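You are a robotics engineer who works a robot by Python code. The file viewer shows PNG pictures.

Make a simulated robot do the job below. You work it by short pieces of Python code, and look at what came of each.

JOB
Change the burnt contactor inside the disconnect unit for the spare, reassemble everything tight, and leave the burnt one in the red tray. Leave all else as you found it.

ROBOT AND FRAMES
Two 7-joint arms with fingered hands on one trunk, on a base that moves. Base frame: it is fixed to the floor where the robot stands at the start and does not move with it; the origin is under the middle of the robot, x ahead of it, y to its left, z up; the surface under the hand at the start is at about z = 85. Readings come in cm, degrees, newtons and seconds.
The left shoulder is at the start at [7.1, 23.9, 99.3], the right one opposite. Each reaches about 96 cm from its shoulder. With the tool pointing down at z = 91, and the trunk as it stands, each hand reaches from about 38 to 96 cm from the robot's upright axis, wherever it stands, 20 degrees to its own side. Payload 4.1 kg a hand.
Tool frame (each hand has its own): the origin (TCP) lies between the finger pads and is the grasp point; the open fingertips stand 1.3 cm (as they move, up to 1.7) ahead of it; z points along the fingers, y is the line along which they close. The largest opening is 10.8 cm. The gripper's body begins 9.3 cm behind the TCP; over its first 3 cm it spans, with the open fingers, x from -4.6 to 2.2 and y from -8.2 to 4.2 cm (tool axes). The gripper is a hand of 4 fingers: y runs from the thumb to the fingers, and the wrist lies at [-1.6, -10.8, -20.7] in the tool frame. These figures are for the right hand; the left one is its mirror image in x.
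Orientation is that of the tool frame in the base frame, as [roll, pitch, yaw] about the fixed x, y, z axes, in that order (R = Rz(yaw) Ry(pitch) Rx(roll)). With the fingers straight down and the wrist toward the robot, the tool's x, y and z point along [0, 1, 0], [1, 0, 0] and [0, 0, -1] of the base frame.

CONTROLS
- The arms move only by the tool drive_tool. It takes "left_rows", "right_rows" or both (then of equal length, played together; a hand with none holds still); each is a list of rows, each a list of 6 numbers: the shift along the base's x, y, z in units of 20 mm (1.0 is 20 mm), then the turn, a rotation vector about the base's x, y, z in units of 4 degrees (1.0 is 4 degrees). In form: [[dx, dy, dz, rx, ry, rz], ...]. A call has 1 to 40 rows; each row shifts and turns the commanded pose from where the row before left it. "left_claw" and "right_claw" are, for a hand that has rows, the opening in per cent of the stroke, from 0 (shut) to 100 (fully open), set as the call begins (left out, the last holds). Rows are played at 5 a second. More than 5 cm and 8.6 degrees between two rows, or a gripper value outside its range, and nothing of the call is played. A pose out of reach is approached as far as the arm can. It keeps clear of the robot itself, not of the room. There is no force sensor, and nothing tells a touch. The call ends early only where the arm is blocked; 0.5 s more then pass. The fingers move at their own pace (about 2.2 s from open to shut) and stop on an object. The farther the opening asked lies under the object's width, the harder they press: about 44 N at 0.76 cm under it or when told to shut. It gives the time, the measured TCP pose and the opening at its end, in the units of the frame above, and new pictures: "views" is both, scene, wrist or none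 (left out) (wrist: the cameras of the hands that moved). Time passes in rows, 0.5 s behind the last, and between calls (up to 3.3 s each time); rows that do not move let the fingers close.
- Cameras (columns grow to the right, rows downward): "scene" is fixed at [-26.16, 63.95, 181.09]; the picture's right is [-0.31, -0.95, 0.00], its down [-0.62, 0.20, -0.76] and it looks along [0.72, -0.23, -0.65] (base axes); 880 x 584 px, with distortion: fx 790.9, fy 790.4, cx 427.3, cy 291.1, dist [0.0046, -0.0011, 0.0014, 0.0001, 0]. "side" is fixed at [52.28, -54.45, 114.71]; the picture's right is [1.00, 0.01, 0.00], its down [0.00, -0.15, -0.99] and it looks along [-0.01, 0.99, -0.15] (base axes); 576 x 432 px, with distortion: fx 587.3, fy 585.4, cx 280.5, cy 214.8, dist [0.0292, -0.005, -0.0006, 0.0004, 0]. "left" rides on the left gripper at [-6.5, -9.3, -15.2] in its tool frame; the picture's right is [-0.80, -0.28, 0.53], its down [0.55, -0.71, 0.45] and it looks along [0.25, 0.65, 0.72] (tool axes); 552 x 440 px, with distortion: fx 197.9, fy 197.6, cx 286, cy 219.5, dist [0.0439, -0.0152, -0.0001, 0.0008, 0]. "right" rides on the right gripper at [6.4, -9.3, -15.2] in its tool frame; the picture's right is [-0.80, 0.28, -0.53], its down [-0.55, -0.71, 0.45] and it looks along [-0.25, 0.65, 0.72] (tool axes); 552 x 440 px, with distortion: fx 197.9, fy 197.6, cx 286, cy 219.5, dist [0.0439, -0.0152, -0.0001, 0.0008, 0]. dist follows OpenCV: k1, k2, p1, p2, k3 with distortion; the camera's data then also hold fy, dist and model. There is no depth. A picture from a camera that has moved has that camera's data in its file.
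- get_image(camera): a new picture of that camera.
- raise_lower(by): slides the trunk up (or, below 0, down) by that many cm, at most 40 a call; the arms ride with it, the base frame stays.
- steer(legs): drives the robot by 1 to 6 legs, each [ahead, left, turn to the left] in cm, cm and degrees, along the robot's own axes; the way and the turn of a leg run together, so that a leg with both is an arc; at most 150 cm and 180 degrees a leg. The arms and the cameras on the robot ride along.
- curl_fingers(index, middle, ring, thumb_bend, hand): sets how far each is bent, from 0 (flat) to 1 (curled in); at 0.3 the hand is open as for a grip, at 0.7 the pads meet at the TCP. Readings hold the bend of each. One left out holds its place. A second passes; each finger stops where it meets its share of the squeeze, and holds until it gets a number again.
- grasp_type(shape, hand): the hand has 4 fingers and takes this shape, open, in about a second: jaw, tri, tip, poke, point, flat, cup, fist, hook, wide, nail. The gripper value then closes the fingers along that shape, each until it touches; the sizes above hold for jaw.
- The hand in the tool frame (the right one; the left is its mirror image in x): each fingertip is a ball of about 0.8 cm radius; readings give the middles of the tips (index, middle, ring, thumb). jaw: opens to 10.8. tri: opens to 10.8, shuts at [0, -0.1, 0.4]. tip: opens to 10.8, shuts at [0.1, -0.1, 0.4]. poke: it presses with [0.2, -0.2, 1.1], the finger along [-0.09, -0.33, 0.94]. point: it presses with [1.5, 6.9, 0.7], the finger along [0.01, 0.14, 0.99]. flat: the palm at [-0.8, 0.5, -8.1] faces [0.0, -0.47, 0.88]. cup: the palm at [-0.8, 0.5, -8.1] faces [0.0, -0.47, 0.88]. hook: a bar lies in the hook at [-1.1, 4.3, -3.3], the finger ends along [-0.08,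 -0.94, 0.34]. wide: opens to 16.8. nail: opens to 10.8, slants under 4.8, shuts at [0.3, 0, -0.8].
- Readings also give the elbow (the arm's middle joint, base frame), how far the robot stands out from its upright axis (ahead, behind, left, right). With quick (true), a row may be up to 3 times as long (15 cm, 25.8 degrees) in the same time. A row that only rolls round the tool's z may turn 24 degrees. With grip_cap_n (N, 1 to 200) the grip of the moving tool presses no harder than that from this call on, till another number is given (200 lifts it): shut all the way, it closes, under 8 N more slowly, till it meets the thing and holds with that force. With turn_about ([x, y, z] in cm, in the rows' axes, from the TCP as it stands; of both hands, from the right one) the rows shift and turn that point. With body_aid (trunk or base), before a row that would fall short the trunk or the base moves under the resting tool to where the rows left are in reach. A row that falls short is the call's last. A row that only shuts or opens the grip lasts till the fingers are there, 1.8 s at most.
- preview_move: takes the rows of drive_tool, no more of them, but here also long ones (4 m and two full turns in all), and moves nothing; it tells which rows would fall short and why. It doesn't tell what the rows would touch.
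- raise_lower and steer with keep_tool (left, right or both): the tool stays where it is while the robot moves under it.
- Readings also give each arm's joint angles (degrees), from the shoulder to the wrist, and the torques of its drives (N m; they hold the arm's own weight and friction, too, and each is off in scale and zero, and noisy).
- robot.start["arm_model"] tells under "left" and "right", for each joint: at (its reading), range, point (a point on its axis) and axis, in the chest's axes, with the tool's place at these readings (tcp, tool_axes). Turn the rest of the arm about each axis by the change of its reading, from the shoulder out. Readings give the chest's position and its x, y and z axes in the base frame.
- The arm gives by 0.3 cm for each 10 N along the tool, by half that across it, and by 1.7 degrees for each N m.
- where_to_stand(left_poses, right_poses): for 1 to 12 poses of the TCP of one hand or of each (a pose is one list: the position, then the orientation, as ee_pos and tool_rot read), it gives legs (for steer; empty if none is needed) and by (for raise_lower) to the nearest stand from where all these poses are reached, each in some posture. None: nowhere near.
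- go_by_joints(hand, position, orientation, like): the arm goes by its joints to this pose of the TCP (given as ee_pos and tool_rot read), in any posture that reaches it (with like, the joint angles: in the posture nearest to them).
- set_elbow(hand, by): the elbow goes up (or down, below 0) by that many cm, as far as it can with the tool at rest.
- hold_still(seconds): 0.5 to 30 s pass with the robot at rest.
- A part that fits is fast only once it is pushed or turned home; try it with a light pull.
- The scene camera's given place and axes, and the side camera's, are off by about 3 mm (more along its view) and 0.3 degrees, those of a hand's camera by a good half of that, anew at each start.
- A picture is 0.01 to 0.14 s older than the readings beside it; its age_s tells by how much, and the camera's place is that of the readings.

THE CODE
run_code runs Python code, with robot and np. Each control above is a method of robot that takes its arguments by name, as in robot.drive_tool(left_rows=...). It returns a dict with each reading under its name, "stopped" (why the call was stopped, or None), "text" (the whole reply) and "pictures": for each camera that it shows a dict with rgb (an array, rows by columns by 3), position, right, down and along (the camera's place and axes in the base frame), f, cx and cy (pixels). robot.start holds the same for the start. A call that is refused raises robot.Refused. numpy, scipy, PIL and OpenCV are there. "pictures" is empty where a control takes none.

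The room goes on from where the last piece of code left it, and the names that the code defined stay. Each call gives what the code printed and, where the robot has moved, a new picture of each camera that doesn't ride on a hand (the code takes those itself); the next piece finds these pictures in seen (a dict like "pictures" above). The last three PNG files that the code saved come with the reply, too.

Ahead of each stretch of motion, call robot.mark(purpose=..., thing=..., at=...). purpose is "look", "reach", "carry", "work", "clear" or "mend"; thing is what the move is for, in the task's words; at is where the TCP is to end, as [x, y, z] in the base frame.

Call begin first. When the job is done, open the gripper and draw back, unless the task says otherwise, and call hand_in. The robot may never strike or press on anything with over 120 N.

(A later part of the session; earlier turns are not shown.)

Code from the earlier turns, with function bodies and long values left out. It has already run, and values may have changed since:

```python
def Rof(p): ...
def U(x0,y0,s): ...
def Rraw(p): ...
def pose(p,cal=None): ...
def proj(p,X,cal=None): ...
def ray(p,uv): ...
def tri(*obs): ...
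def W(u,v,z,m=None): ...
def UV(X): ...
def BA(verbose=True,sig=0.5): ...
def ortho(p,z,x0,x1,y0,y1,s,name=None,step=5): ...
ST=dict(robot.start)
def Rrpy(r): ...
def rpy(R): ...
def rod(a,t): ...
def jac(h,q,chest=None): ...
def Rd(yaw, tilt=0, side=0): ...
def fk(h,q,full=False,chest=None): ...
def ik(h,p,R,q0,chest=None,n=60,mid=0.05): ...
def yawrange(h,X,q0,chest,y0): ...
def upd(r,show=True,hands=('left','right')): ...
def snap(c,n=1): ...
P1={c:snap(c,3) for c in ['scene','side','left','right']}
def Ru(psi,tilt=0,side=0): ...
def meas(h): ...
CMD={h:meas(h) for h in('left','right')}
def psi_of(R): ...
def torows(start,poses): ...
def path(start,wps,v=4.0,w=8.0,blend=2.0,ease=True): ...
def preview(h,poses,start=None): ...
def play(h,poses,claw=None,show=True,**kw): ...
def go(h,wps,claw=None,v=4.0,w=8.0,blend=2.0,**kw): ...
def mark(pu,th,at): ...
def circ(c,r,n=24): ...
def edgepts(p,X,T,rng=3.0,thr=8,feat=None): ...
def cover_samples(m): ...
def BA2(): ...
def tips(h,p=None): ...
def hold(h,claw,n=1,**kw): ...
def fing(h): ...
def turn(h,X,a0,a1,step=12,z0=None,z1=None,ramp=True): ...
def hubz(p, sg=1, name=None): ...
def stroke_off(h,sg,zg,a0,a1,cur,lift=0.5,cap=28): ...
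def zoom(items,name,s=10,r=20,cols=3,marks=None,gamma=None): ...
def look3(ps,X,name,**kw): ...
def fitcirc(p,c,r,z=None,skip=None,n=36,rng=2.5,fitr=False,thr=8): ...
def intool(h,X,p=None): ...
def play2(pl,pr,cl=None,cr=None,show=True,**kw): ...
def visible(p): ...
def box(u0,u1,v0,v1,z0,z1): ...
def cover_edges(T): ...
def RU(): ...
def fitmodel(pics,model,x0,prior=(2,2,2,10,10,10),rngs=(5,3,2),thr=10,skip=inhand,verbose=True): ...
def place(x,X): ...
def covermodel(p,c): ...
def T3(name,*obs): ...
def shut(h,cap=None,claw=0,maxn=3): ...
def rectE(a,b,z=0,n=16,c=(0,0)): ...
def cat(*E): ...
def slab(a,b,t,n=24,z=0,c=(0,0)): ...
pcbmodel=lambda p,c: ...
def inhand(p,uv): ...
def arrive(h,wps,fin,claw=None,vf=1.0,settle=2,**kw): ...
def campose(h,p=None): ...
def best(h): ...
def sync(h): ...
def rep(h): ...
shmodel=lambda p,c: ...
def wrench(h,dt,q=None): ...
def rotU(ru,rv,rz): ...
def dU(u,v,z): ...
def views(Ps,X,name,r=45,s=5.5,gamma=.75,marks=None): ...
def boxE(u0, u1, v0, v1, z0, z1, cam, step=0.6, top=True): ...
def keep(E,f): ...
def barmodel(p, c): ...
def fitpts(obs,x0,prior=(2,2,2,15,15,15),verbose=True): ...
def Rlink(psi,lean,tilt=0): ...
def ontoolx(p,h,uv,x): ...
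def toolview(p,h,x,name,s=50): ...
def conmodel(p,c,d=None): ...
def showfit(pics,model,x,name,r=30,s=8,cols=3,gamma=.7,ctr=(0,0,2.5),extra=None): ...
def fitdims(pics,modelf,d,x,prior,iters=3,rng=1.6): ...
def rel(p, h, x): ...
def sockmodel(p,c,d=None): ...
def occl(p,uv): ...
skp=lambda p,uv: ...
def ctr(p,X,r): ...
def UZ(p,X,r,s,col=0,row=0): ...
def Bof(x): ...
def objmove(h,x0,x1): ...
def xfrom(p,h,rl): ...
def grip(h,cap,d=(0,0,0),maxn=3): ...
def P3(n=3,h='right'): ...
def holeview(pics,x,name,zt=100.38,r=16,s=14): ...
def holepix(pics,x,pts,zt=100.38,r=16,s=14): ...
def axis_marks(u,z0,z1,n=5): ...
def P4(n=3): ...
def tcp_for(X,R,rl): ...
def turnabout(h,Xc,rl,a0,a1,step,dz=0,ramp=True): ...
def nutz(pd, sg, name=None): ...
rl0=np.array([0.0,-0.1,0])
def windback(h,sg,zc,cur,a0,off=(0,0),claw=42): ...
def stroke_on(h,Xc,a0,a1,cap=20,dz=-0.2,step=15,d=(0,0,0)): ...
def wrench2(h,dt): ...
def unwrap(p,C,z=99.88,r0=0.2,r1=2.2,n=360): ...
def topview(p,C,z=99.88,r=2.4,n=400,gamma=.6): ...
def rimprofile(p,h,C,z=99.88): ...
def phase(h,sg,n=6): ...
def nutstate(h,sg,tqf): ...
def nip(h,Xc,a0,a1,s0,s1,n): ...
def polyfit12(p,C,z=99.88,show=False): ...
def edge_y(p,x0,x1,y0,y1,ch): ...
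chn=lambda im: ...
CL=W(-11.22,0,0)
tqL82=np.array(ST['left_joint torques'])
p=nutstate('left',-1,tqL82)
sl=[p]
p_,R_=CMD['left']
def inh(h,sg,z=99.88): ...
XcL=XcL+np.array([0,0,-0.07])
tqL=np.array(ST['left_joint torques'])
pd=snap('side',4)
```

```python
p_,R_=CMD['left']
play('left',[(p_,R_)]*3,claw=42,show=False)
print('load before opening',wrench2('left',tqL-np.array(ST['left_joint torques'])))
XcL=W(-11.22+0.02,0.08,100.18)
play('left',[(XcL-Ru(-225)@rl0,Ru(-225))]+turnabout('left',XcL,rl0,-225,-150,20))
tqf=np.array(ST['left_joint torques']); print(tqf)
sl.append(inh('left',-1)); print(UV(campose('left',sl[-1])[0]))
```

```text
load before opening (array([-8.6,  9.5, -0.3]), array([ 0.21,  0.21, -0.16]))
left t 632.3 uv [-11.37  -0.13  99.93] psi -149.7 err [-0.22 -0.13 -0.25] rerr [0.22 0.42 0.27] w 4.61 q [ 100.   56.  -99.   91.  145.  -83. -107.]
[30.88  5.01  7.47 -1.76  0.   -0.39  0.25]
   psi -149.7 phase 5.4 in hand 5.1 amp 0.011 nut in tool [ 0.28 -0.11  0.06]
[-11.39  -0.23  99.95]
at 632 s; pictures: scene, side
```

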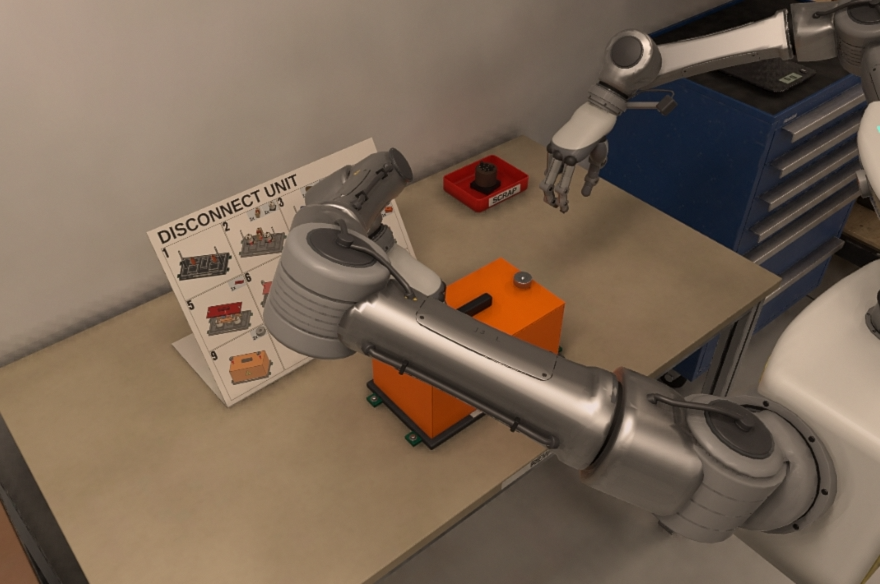

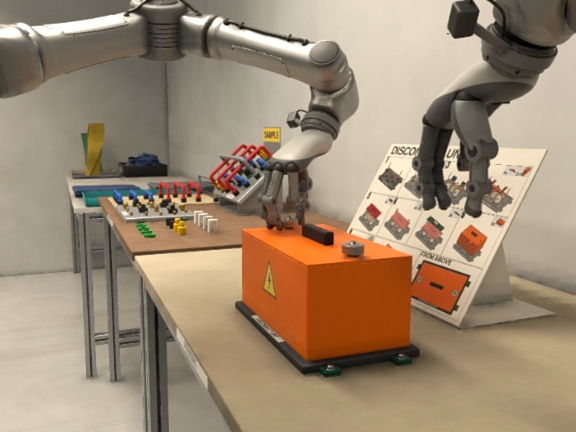

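```python
p_,R_=CMD['left']; d=R_@np.array([0.25,-0.03,0])+np.array([0,0,0.03]); XcL=XcL+d
play('left',[(p_+d,R_)]*8,claw=0,grip_cap_n=200); fing('left')
sl.append(nutstate('left',-1,tqf))
play('left',nip('left',XcL,-150,-172,0,0,5)); fing('left')
sl.append(nutstate('left',-1,tqf)); inh('left',-1)
look3(sl[-3:],W(-11.22,0,100),'a.png',r=20,s=11,cols=3,gamma=.7)
```

```text
left t 634.3 uv [-10.98   0.04 100.  ] psi -149.9 err [-0.03 -0.1  -0.21] rerr [0.1  0.21 0.07] w 1.5 q [ 100.   56.  -98.   91.  145.  -83. -107.]
 tips [[-1.59, 1.05, 0.3], [0.76, 1.35, 0.32], [2.73, -0.8, -6.37], [0.2, -1.98, 0.32]] bend [0.68, 0.65, 0.97, 0.6] tq [31.97, 5.42, 6.44, -1.52, 0.12, -1.16, 0.47]
   psi -149.9 amp 0.012 phase 7.8 nut in tool [-0.03 -0.14  0.15] F tool [-2.9  0.9 -2. ] Mz about stud 0.05
left t 635.8 uv [-11.13   0.01  99.97] psi -171.0 err [-0.15 -0.12 -0.24] rerr [-0.16  0.36  0.97] w 1.31 q [  99.   52.  -96.   90.  140.  -94. -121.]
 tips [[-1.06, 1.55, 0.43], [1.09, 1.31, 0.41], [2.69, -0.47, -7.15], [0.12, -1.93, 0.16]] bend [0.64, 0.67, 1.0, 0.6] tq [31.78, 5.46, 5.89, -1.31, -0.38, -1.32, -0.07]
   psi -171.1 amp 0.023 phase 2.0 nut in tool [ 0.17 -0.15  0.1 ] F tool [-3.   0.4 -0.6] Mz about stud -0.57
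   psi -171.1 phase 9.2 in hand 0.3 amp 0.003 nut in tool [ 0.17 -0.15  0.1 ]
at 636 s; pictures: scene, side, a.png
```

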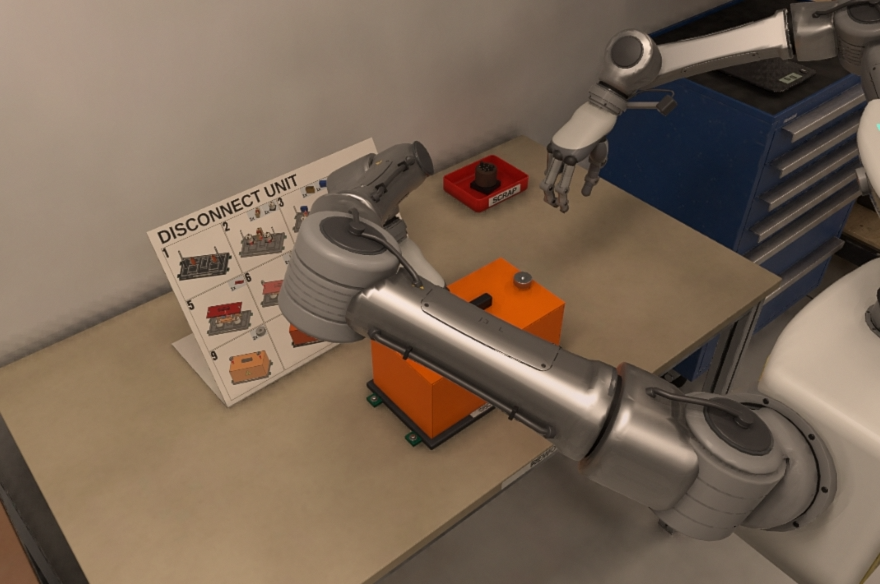

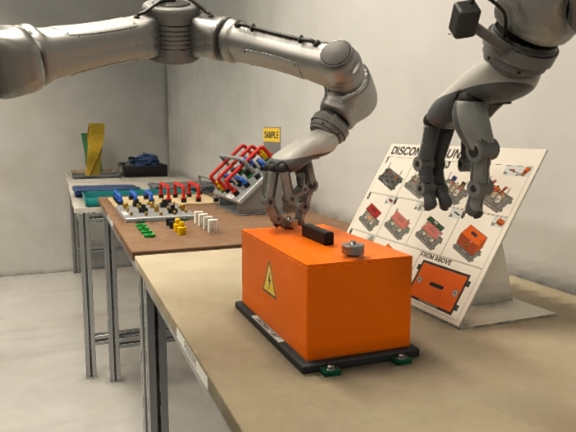

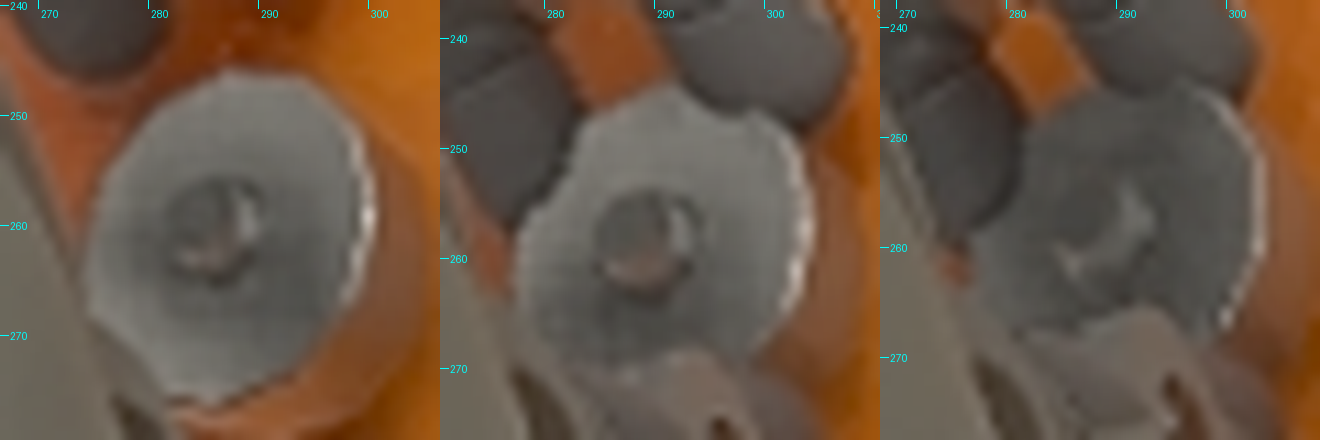

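```python
p0=nutstate('left',-1,tqf); _=inh('left',-1)
mark('work','left thumb nut',CMD['left'][0])
play('left',nip('left',XcL,-172,-184,0,0,3))
p1=nutstate('left',-1,tqf); _=inh('left',-1); fing('left')
from PIL import Image
Image.fromarray(np.hstack([p0['rgb'],p1['rgb']]).astype(np.uint8)).resize((2208,880),Image.LANCZOS).save('a.png')
```

```text
psi -171.1 amp 0.023 phase 1.9 nut in tool [ 0.17 -0.14  0.1 ] F tool [-3.   0.4 -0.6] Mz about stud -0.57
   psi -171.1 phase 4.3 in hand 25.4 amp 0.005 nut in tool [ 0.15 -0.15  0.1 ]
left t 637.0 uv [-11.05   0.1  100.02] psi 177.2 err [-0.05 -0.03 -0.19] rerr [-0.14  0.03  1.23] w 1.3 q [ 100.   50.  -96.   90.  136.  -97. -129.]
   psi 177.2 amp 0.011 phase 1.0 nut in tool [ 0.06 -0.01  0.19] F tool [-6.1 -1.5  1.1] Mz about stud -0.82
   psi 177.2 phase 0.4 in hand 3.2 amp 0.006 nut in tool [ 0.07 -0.01  0.19]
 tips [[-1.07, 1.58, 0.4], [1.09, 1.31, 0.41], [2.69, -0.47, -7.15], [0.12, -1.93, 0.16]] bend [0.64, 0.67, 1.0, 0.6] tq [30.71, 6.69, 5.44, -1.35, -1.67, -1.54, -0.14]
at 637 s; pictures: scene, side
```

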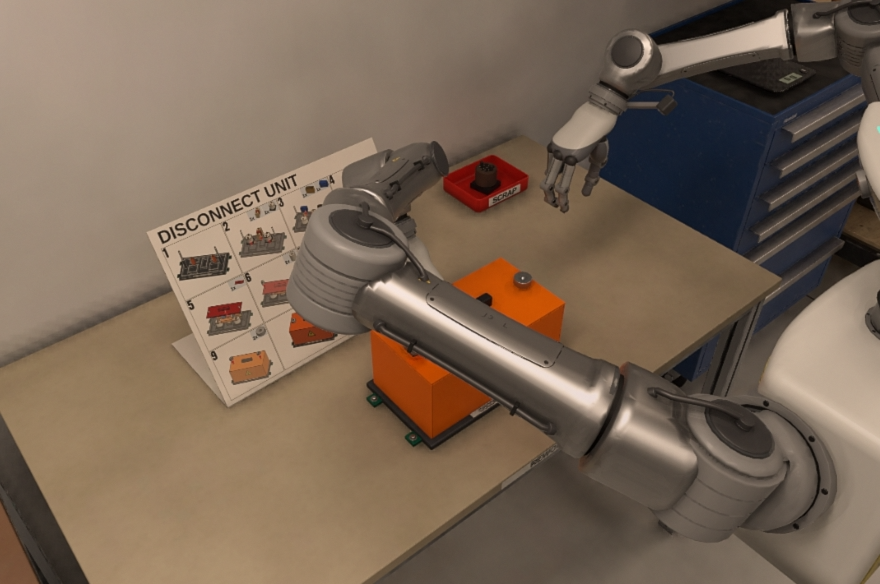

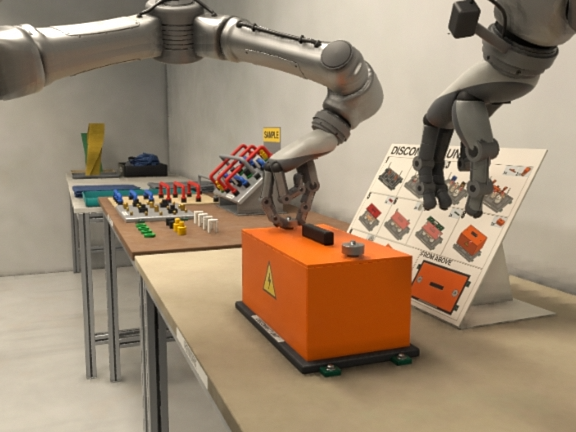

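```python
Rl=CMD['left'][1]; pl=CMD['left'][0]
end=W(-22,-3,110)
wps=[(pl+np.array([0,0,6.5]),Rl,2.5),(end,Ru(-150),4)]
poses=path(CMD['left'],wps,blend=1.5)
print(robot.preview_move(left_rows=torows(CMD['left'],poses))['text'])
mark('clear','left thumb nut',end)
hold('left',42,n=3); _=inh('left',-1); fing('left')
```

```text
every row is in reach
left fingertips at the last pose, as now bent (base frame): [[44.3, 49.2, 109.4], [46.1, 48.0, 109.4], [48.4, 48.4, 116.9], [47.3, 51.1, 109.6]]
left t 638.7 uv [-11.24   0.03  99.89] psi 176.1 err [-0.24 -0.1  -0.32] rerr [-0.2  -0.04  0.05] w 4.59 q [ 100.   50.  -96.   91.  136.  -98. -130.]
   psi 176.0 phase 27.5 in hand 1.4 amp 0.014 nut in tool [ 0.19 -0.04  0.07]
 tips [[-0.83, 2.96, 0.43], [0.99, 3.06, 0.42], [2.7, -0.73, -5.99], [0.28, -3.06, 0.31]] bend [0.53, 0.53, 0.95, 0.54] tq [32.57, 4.9, 6.87, -1.9, -0.38, -0.55, 0.25]
at 639 s; pictures: scene, side
```

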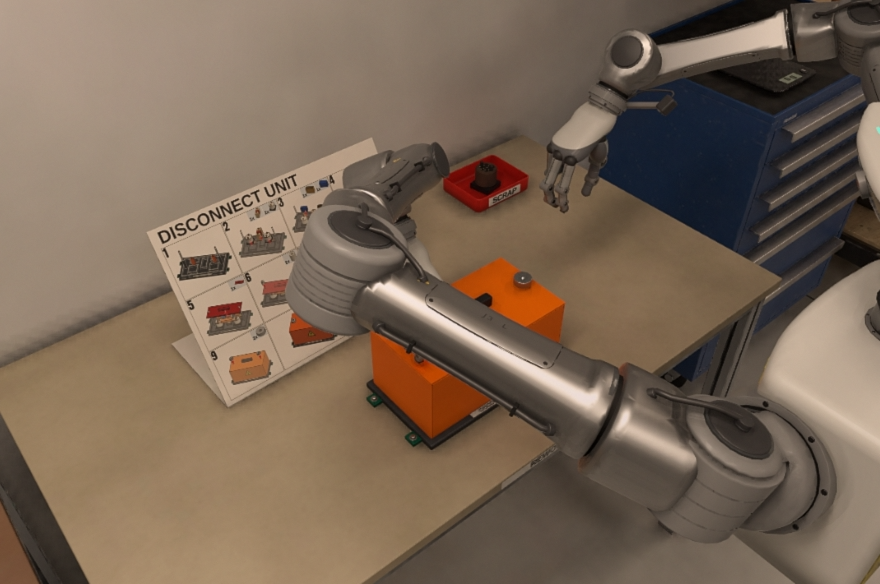

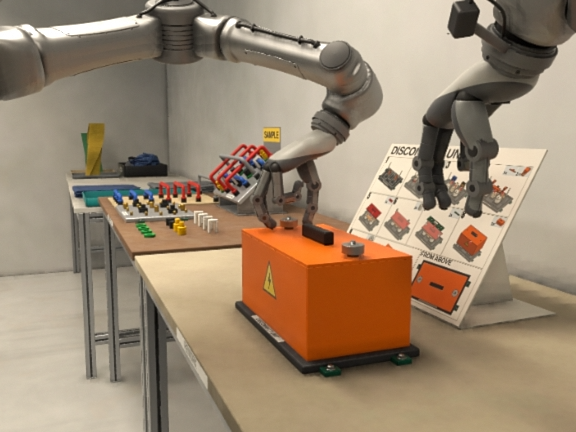

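```python
end=W(-27,-3,110)
wps=[(pl+np.array([0,0,6.5]),Rl,2.5),(end,Ru(-140),4)]
mark('clear','left thumb nut',end)
print(arrive('left',wps,None,None,settle=1,blend=1.5))
ps=snap('side',8); pd=snap('scene',8); pL=snap('left',6); pR=snap('right',6)
def im(p): return Image.fromarray(np.clip(p['rgb'],0,255).astype(np.uint8))
a=im(ps).crop((220,190,440,390)).resize((880,800),Image.LANCZOS); b=im(P1['side']).crop((220,190,440,390)).resize((880,800),Image.LANCZOS)
Image.fromarray(np.hstack([np.array(a),np.array(b)])).save('a.png')
a=im(pd).crop((330,140,600,460)).resize((810,960),Image.LANCZOS); b=im(P1['scene']).crop((330,140,600,460)).resize((810,960),Image.LANCZOS)
Image.fromarray(np.hstack([np.array(a),np.array(b)])).save('b.png')
Image.fromarray(np.hstack([np.array(im(pL)),np.array(im(pR))])).resize((1656,660),Image.LANCZOS).save('c.png')
```

```text
left t 641.8 uv [-27.21  -3.23 109.89] psi -139.8 err [-0.21 -0.23 -0.11] rerr [0.13 0.1  0.17] w 4.58 q [ 106.   77. -101.   91.  148.  -96. -109.]
True
at 642 s; pictures: scene, side, a.png, b.png, c.png
```

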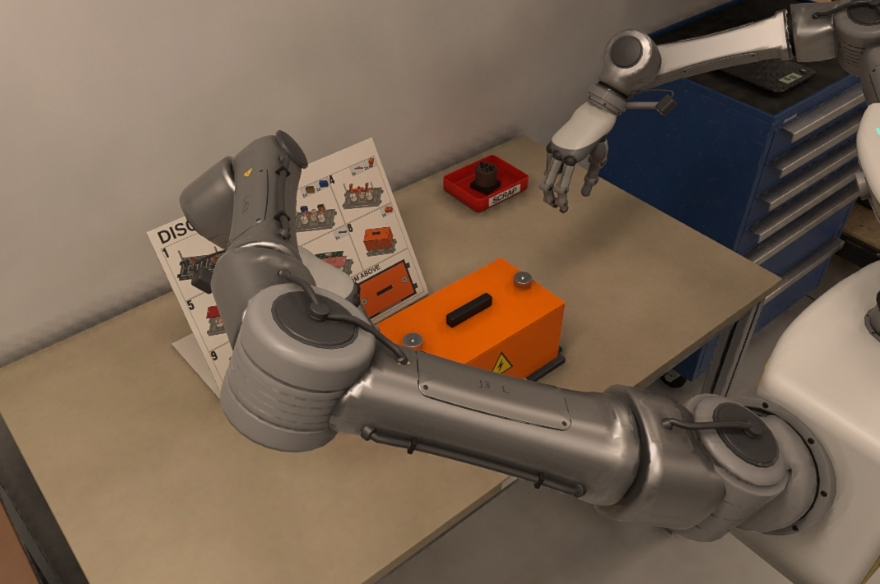

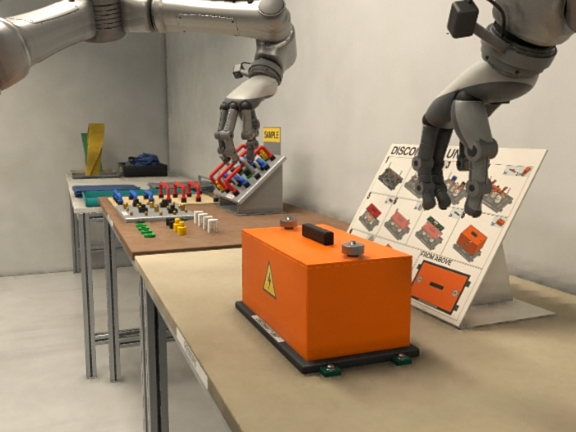

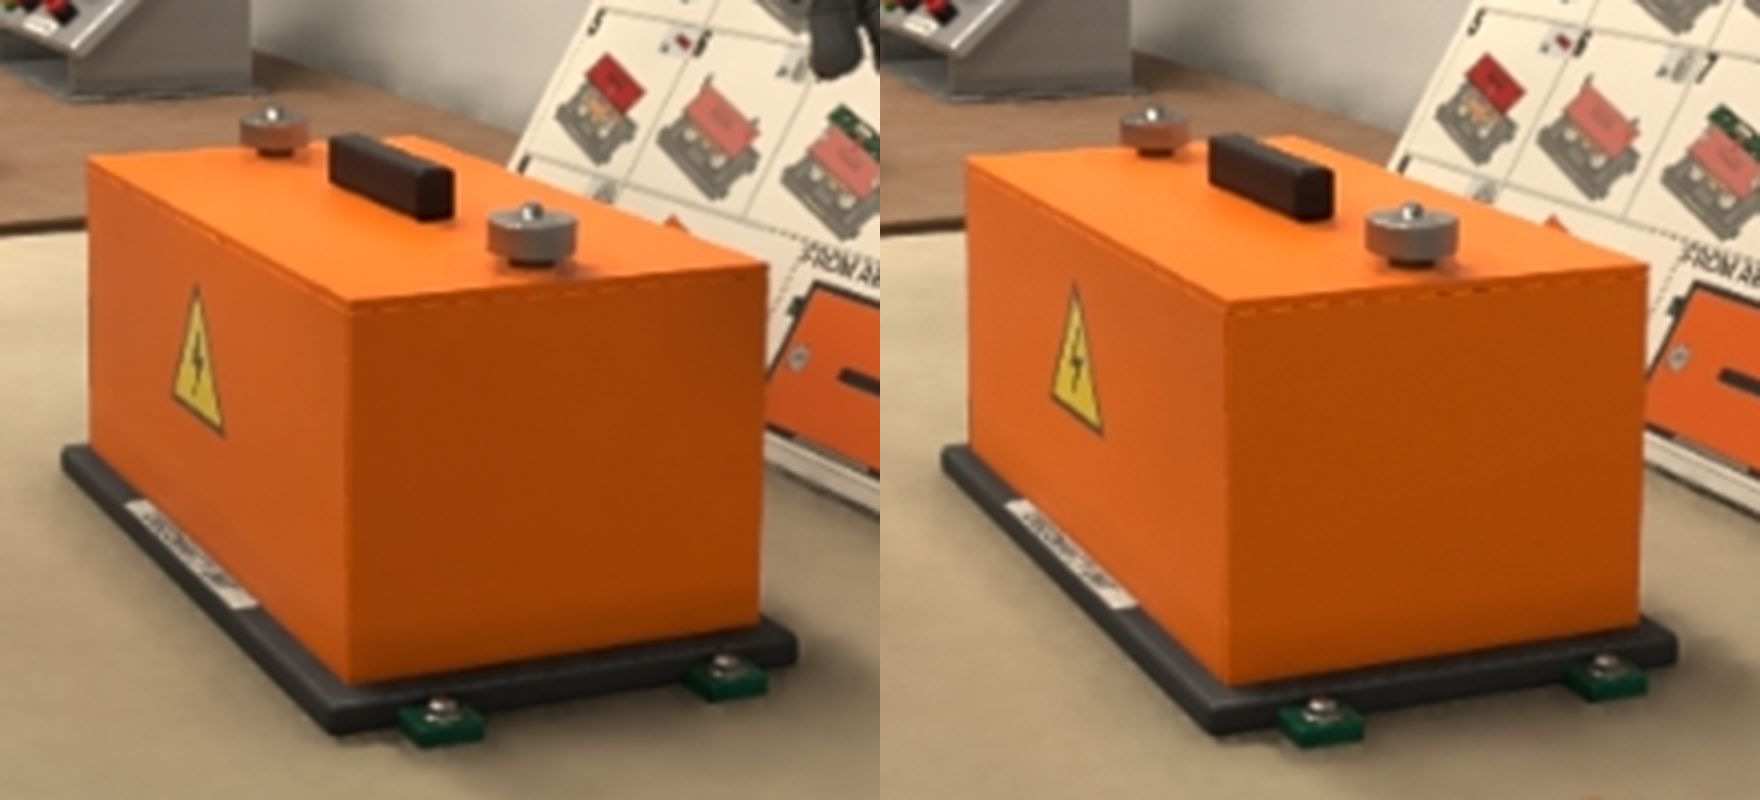

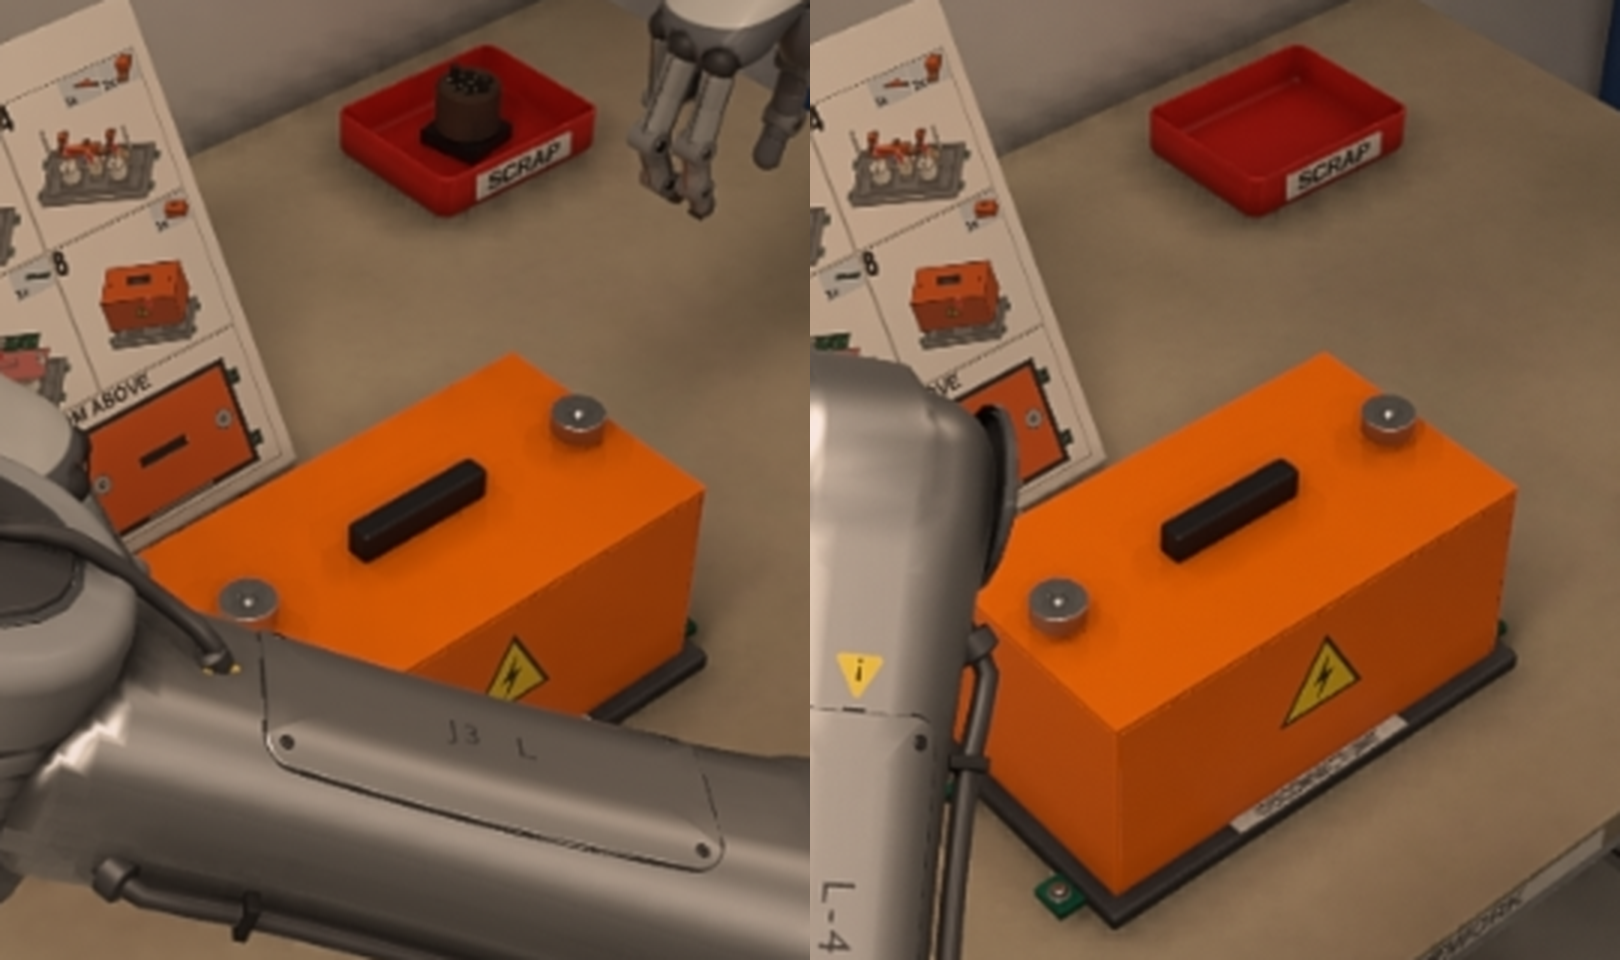

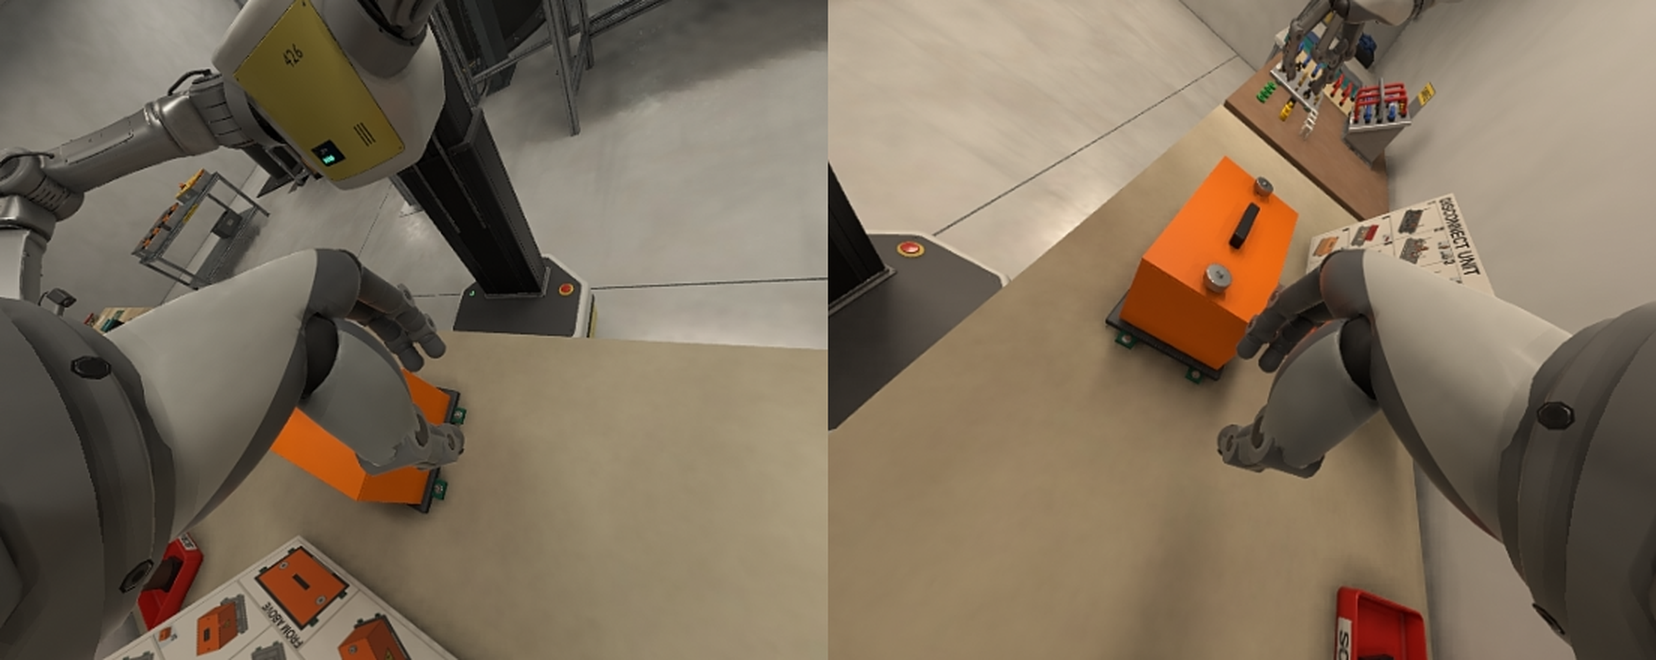

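```python
import cv2
def g(p): return cv2.GaussianBlur(np.asarray(p['rgb'],np.float32).mean(2),(0,0),0.7)
def sh(a,b,box):
    x0,y0,x1,y1=box; A=a[y0:y1,x0:x1].copy(); M=np.array([[1,0,x0],[0,1,y0]],np.float32)
    cc,M=cv2.findTransformECC(A,b,M,cv2.MOTION_TRANSLATION,(3,200,1e-6),None,1); return round(float(cc),3),(M[:,2]-[x0,y0]).round(2)
A,B=g(P1['side']),g(ps)
for n,box in dict(left_nut=(277,213,300,231),right_nut=(339,238,367,259),handle=(300,220,337,248),label=(260,258,280,302),foot=(316,360,345,380)).items(): print(n,sh(A,B,box))
A,B=g(P1['scene']),g(pd)
for n,box in dict(left_nut=(401,330,425,348),right_nut=(511,268,535,292),handle=(443,290,496,330),tray=(486,180,530,212),board=(340,160,400,260)).items(): print(n,sh(A,B,box))
Image.fromarray(np.array(im(P1['scene']))).save('a.png')
```

```text
left_nut (0.993, array([-0.03,  0.09]))
right_nut (0.993, array([-0.04, -0.01]))
handle (0.999, array([ 0.08, -0.18]))
label (0.936, array([ 0.31, -0.12]))
foot (0.997, array([ 0.12, -0.02]))
left_nut (0.944, array([0.04, 0.1 ]))
right_nut (0.986, array([-0.03, -0.  ]))
handle (0.999, array([-0.8 ,  0.07]))
tray (0.898, array([ 0.  , -0.18]))
board (0.999, array([-0.02, -0.02]))
at 642 s; pictures: a.png
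```

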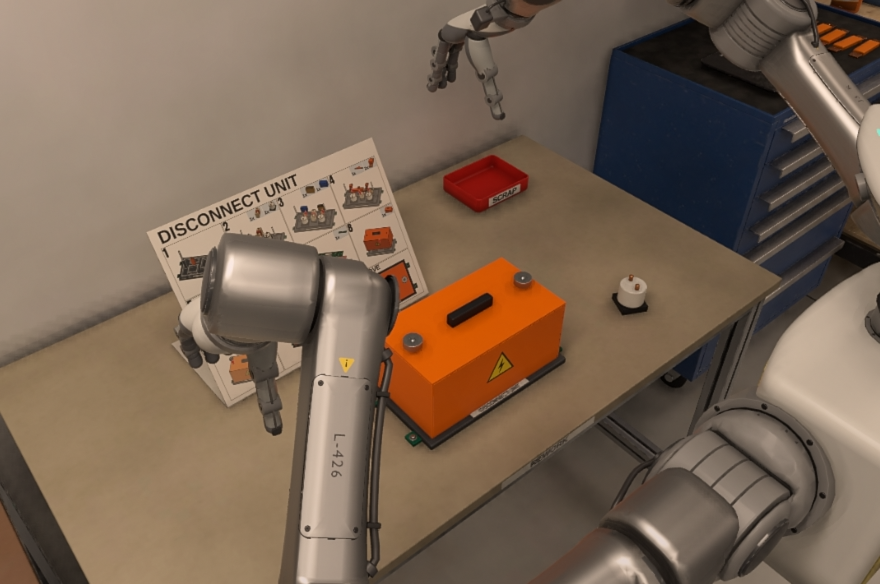

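Request:
hand_in()

```text
Handed in.
```

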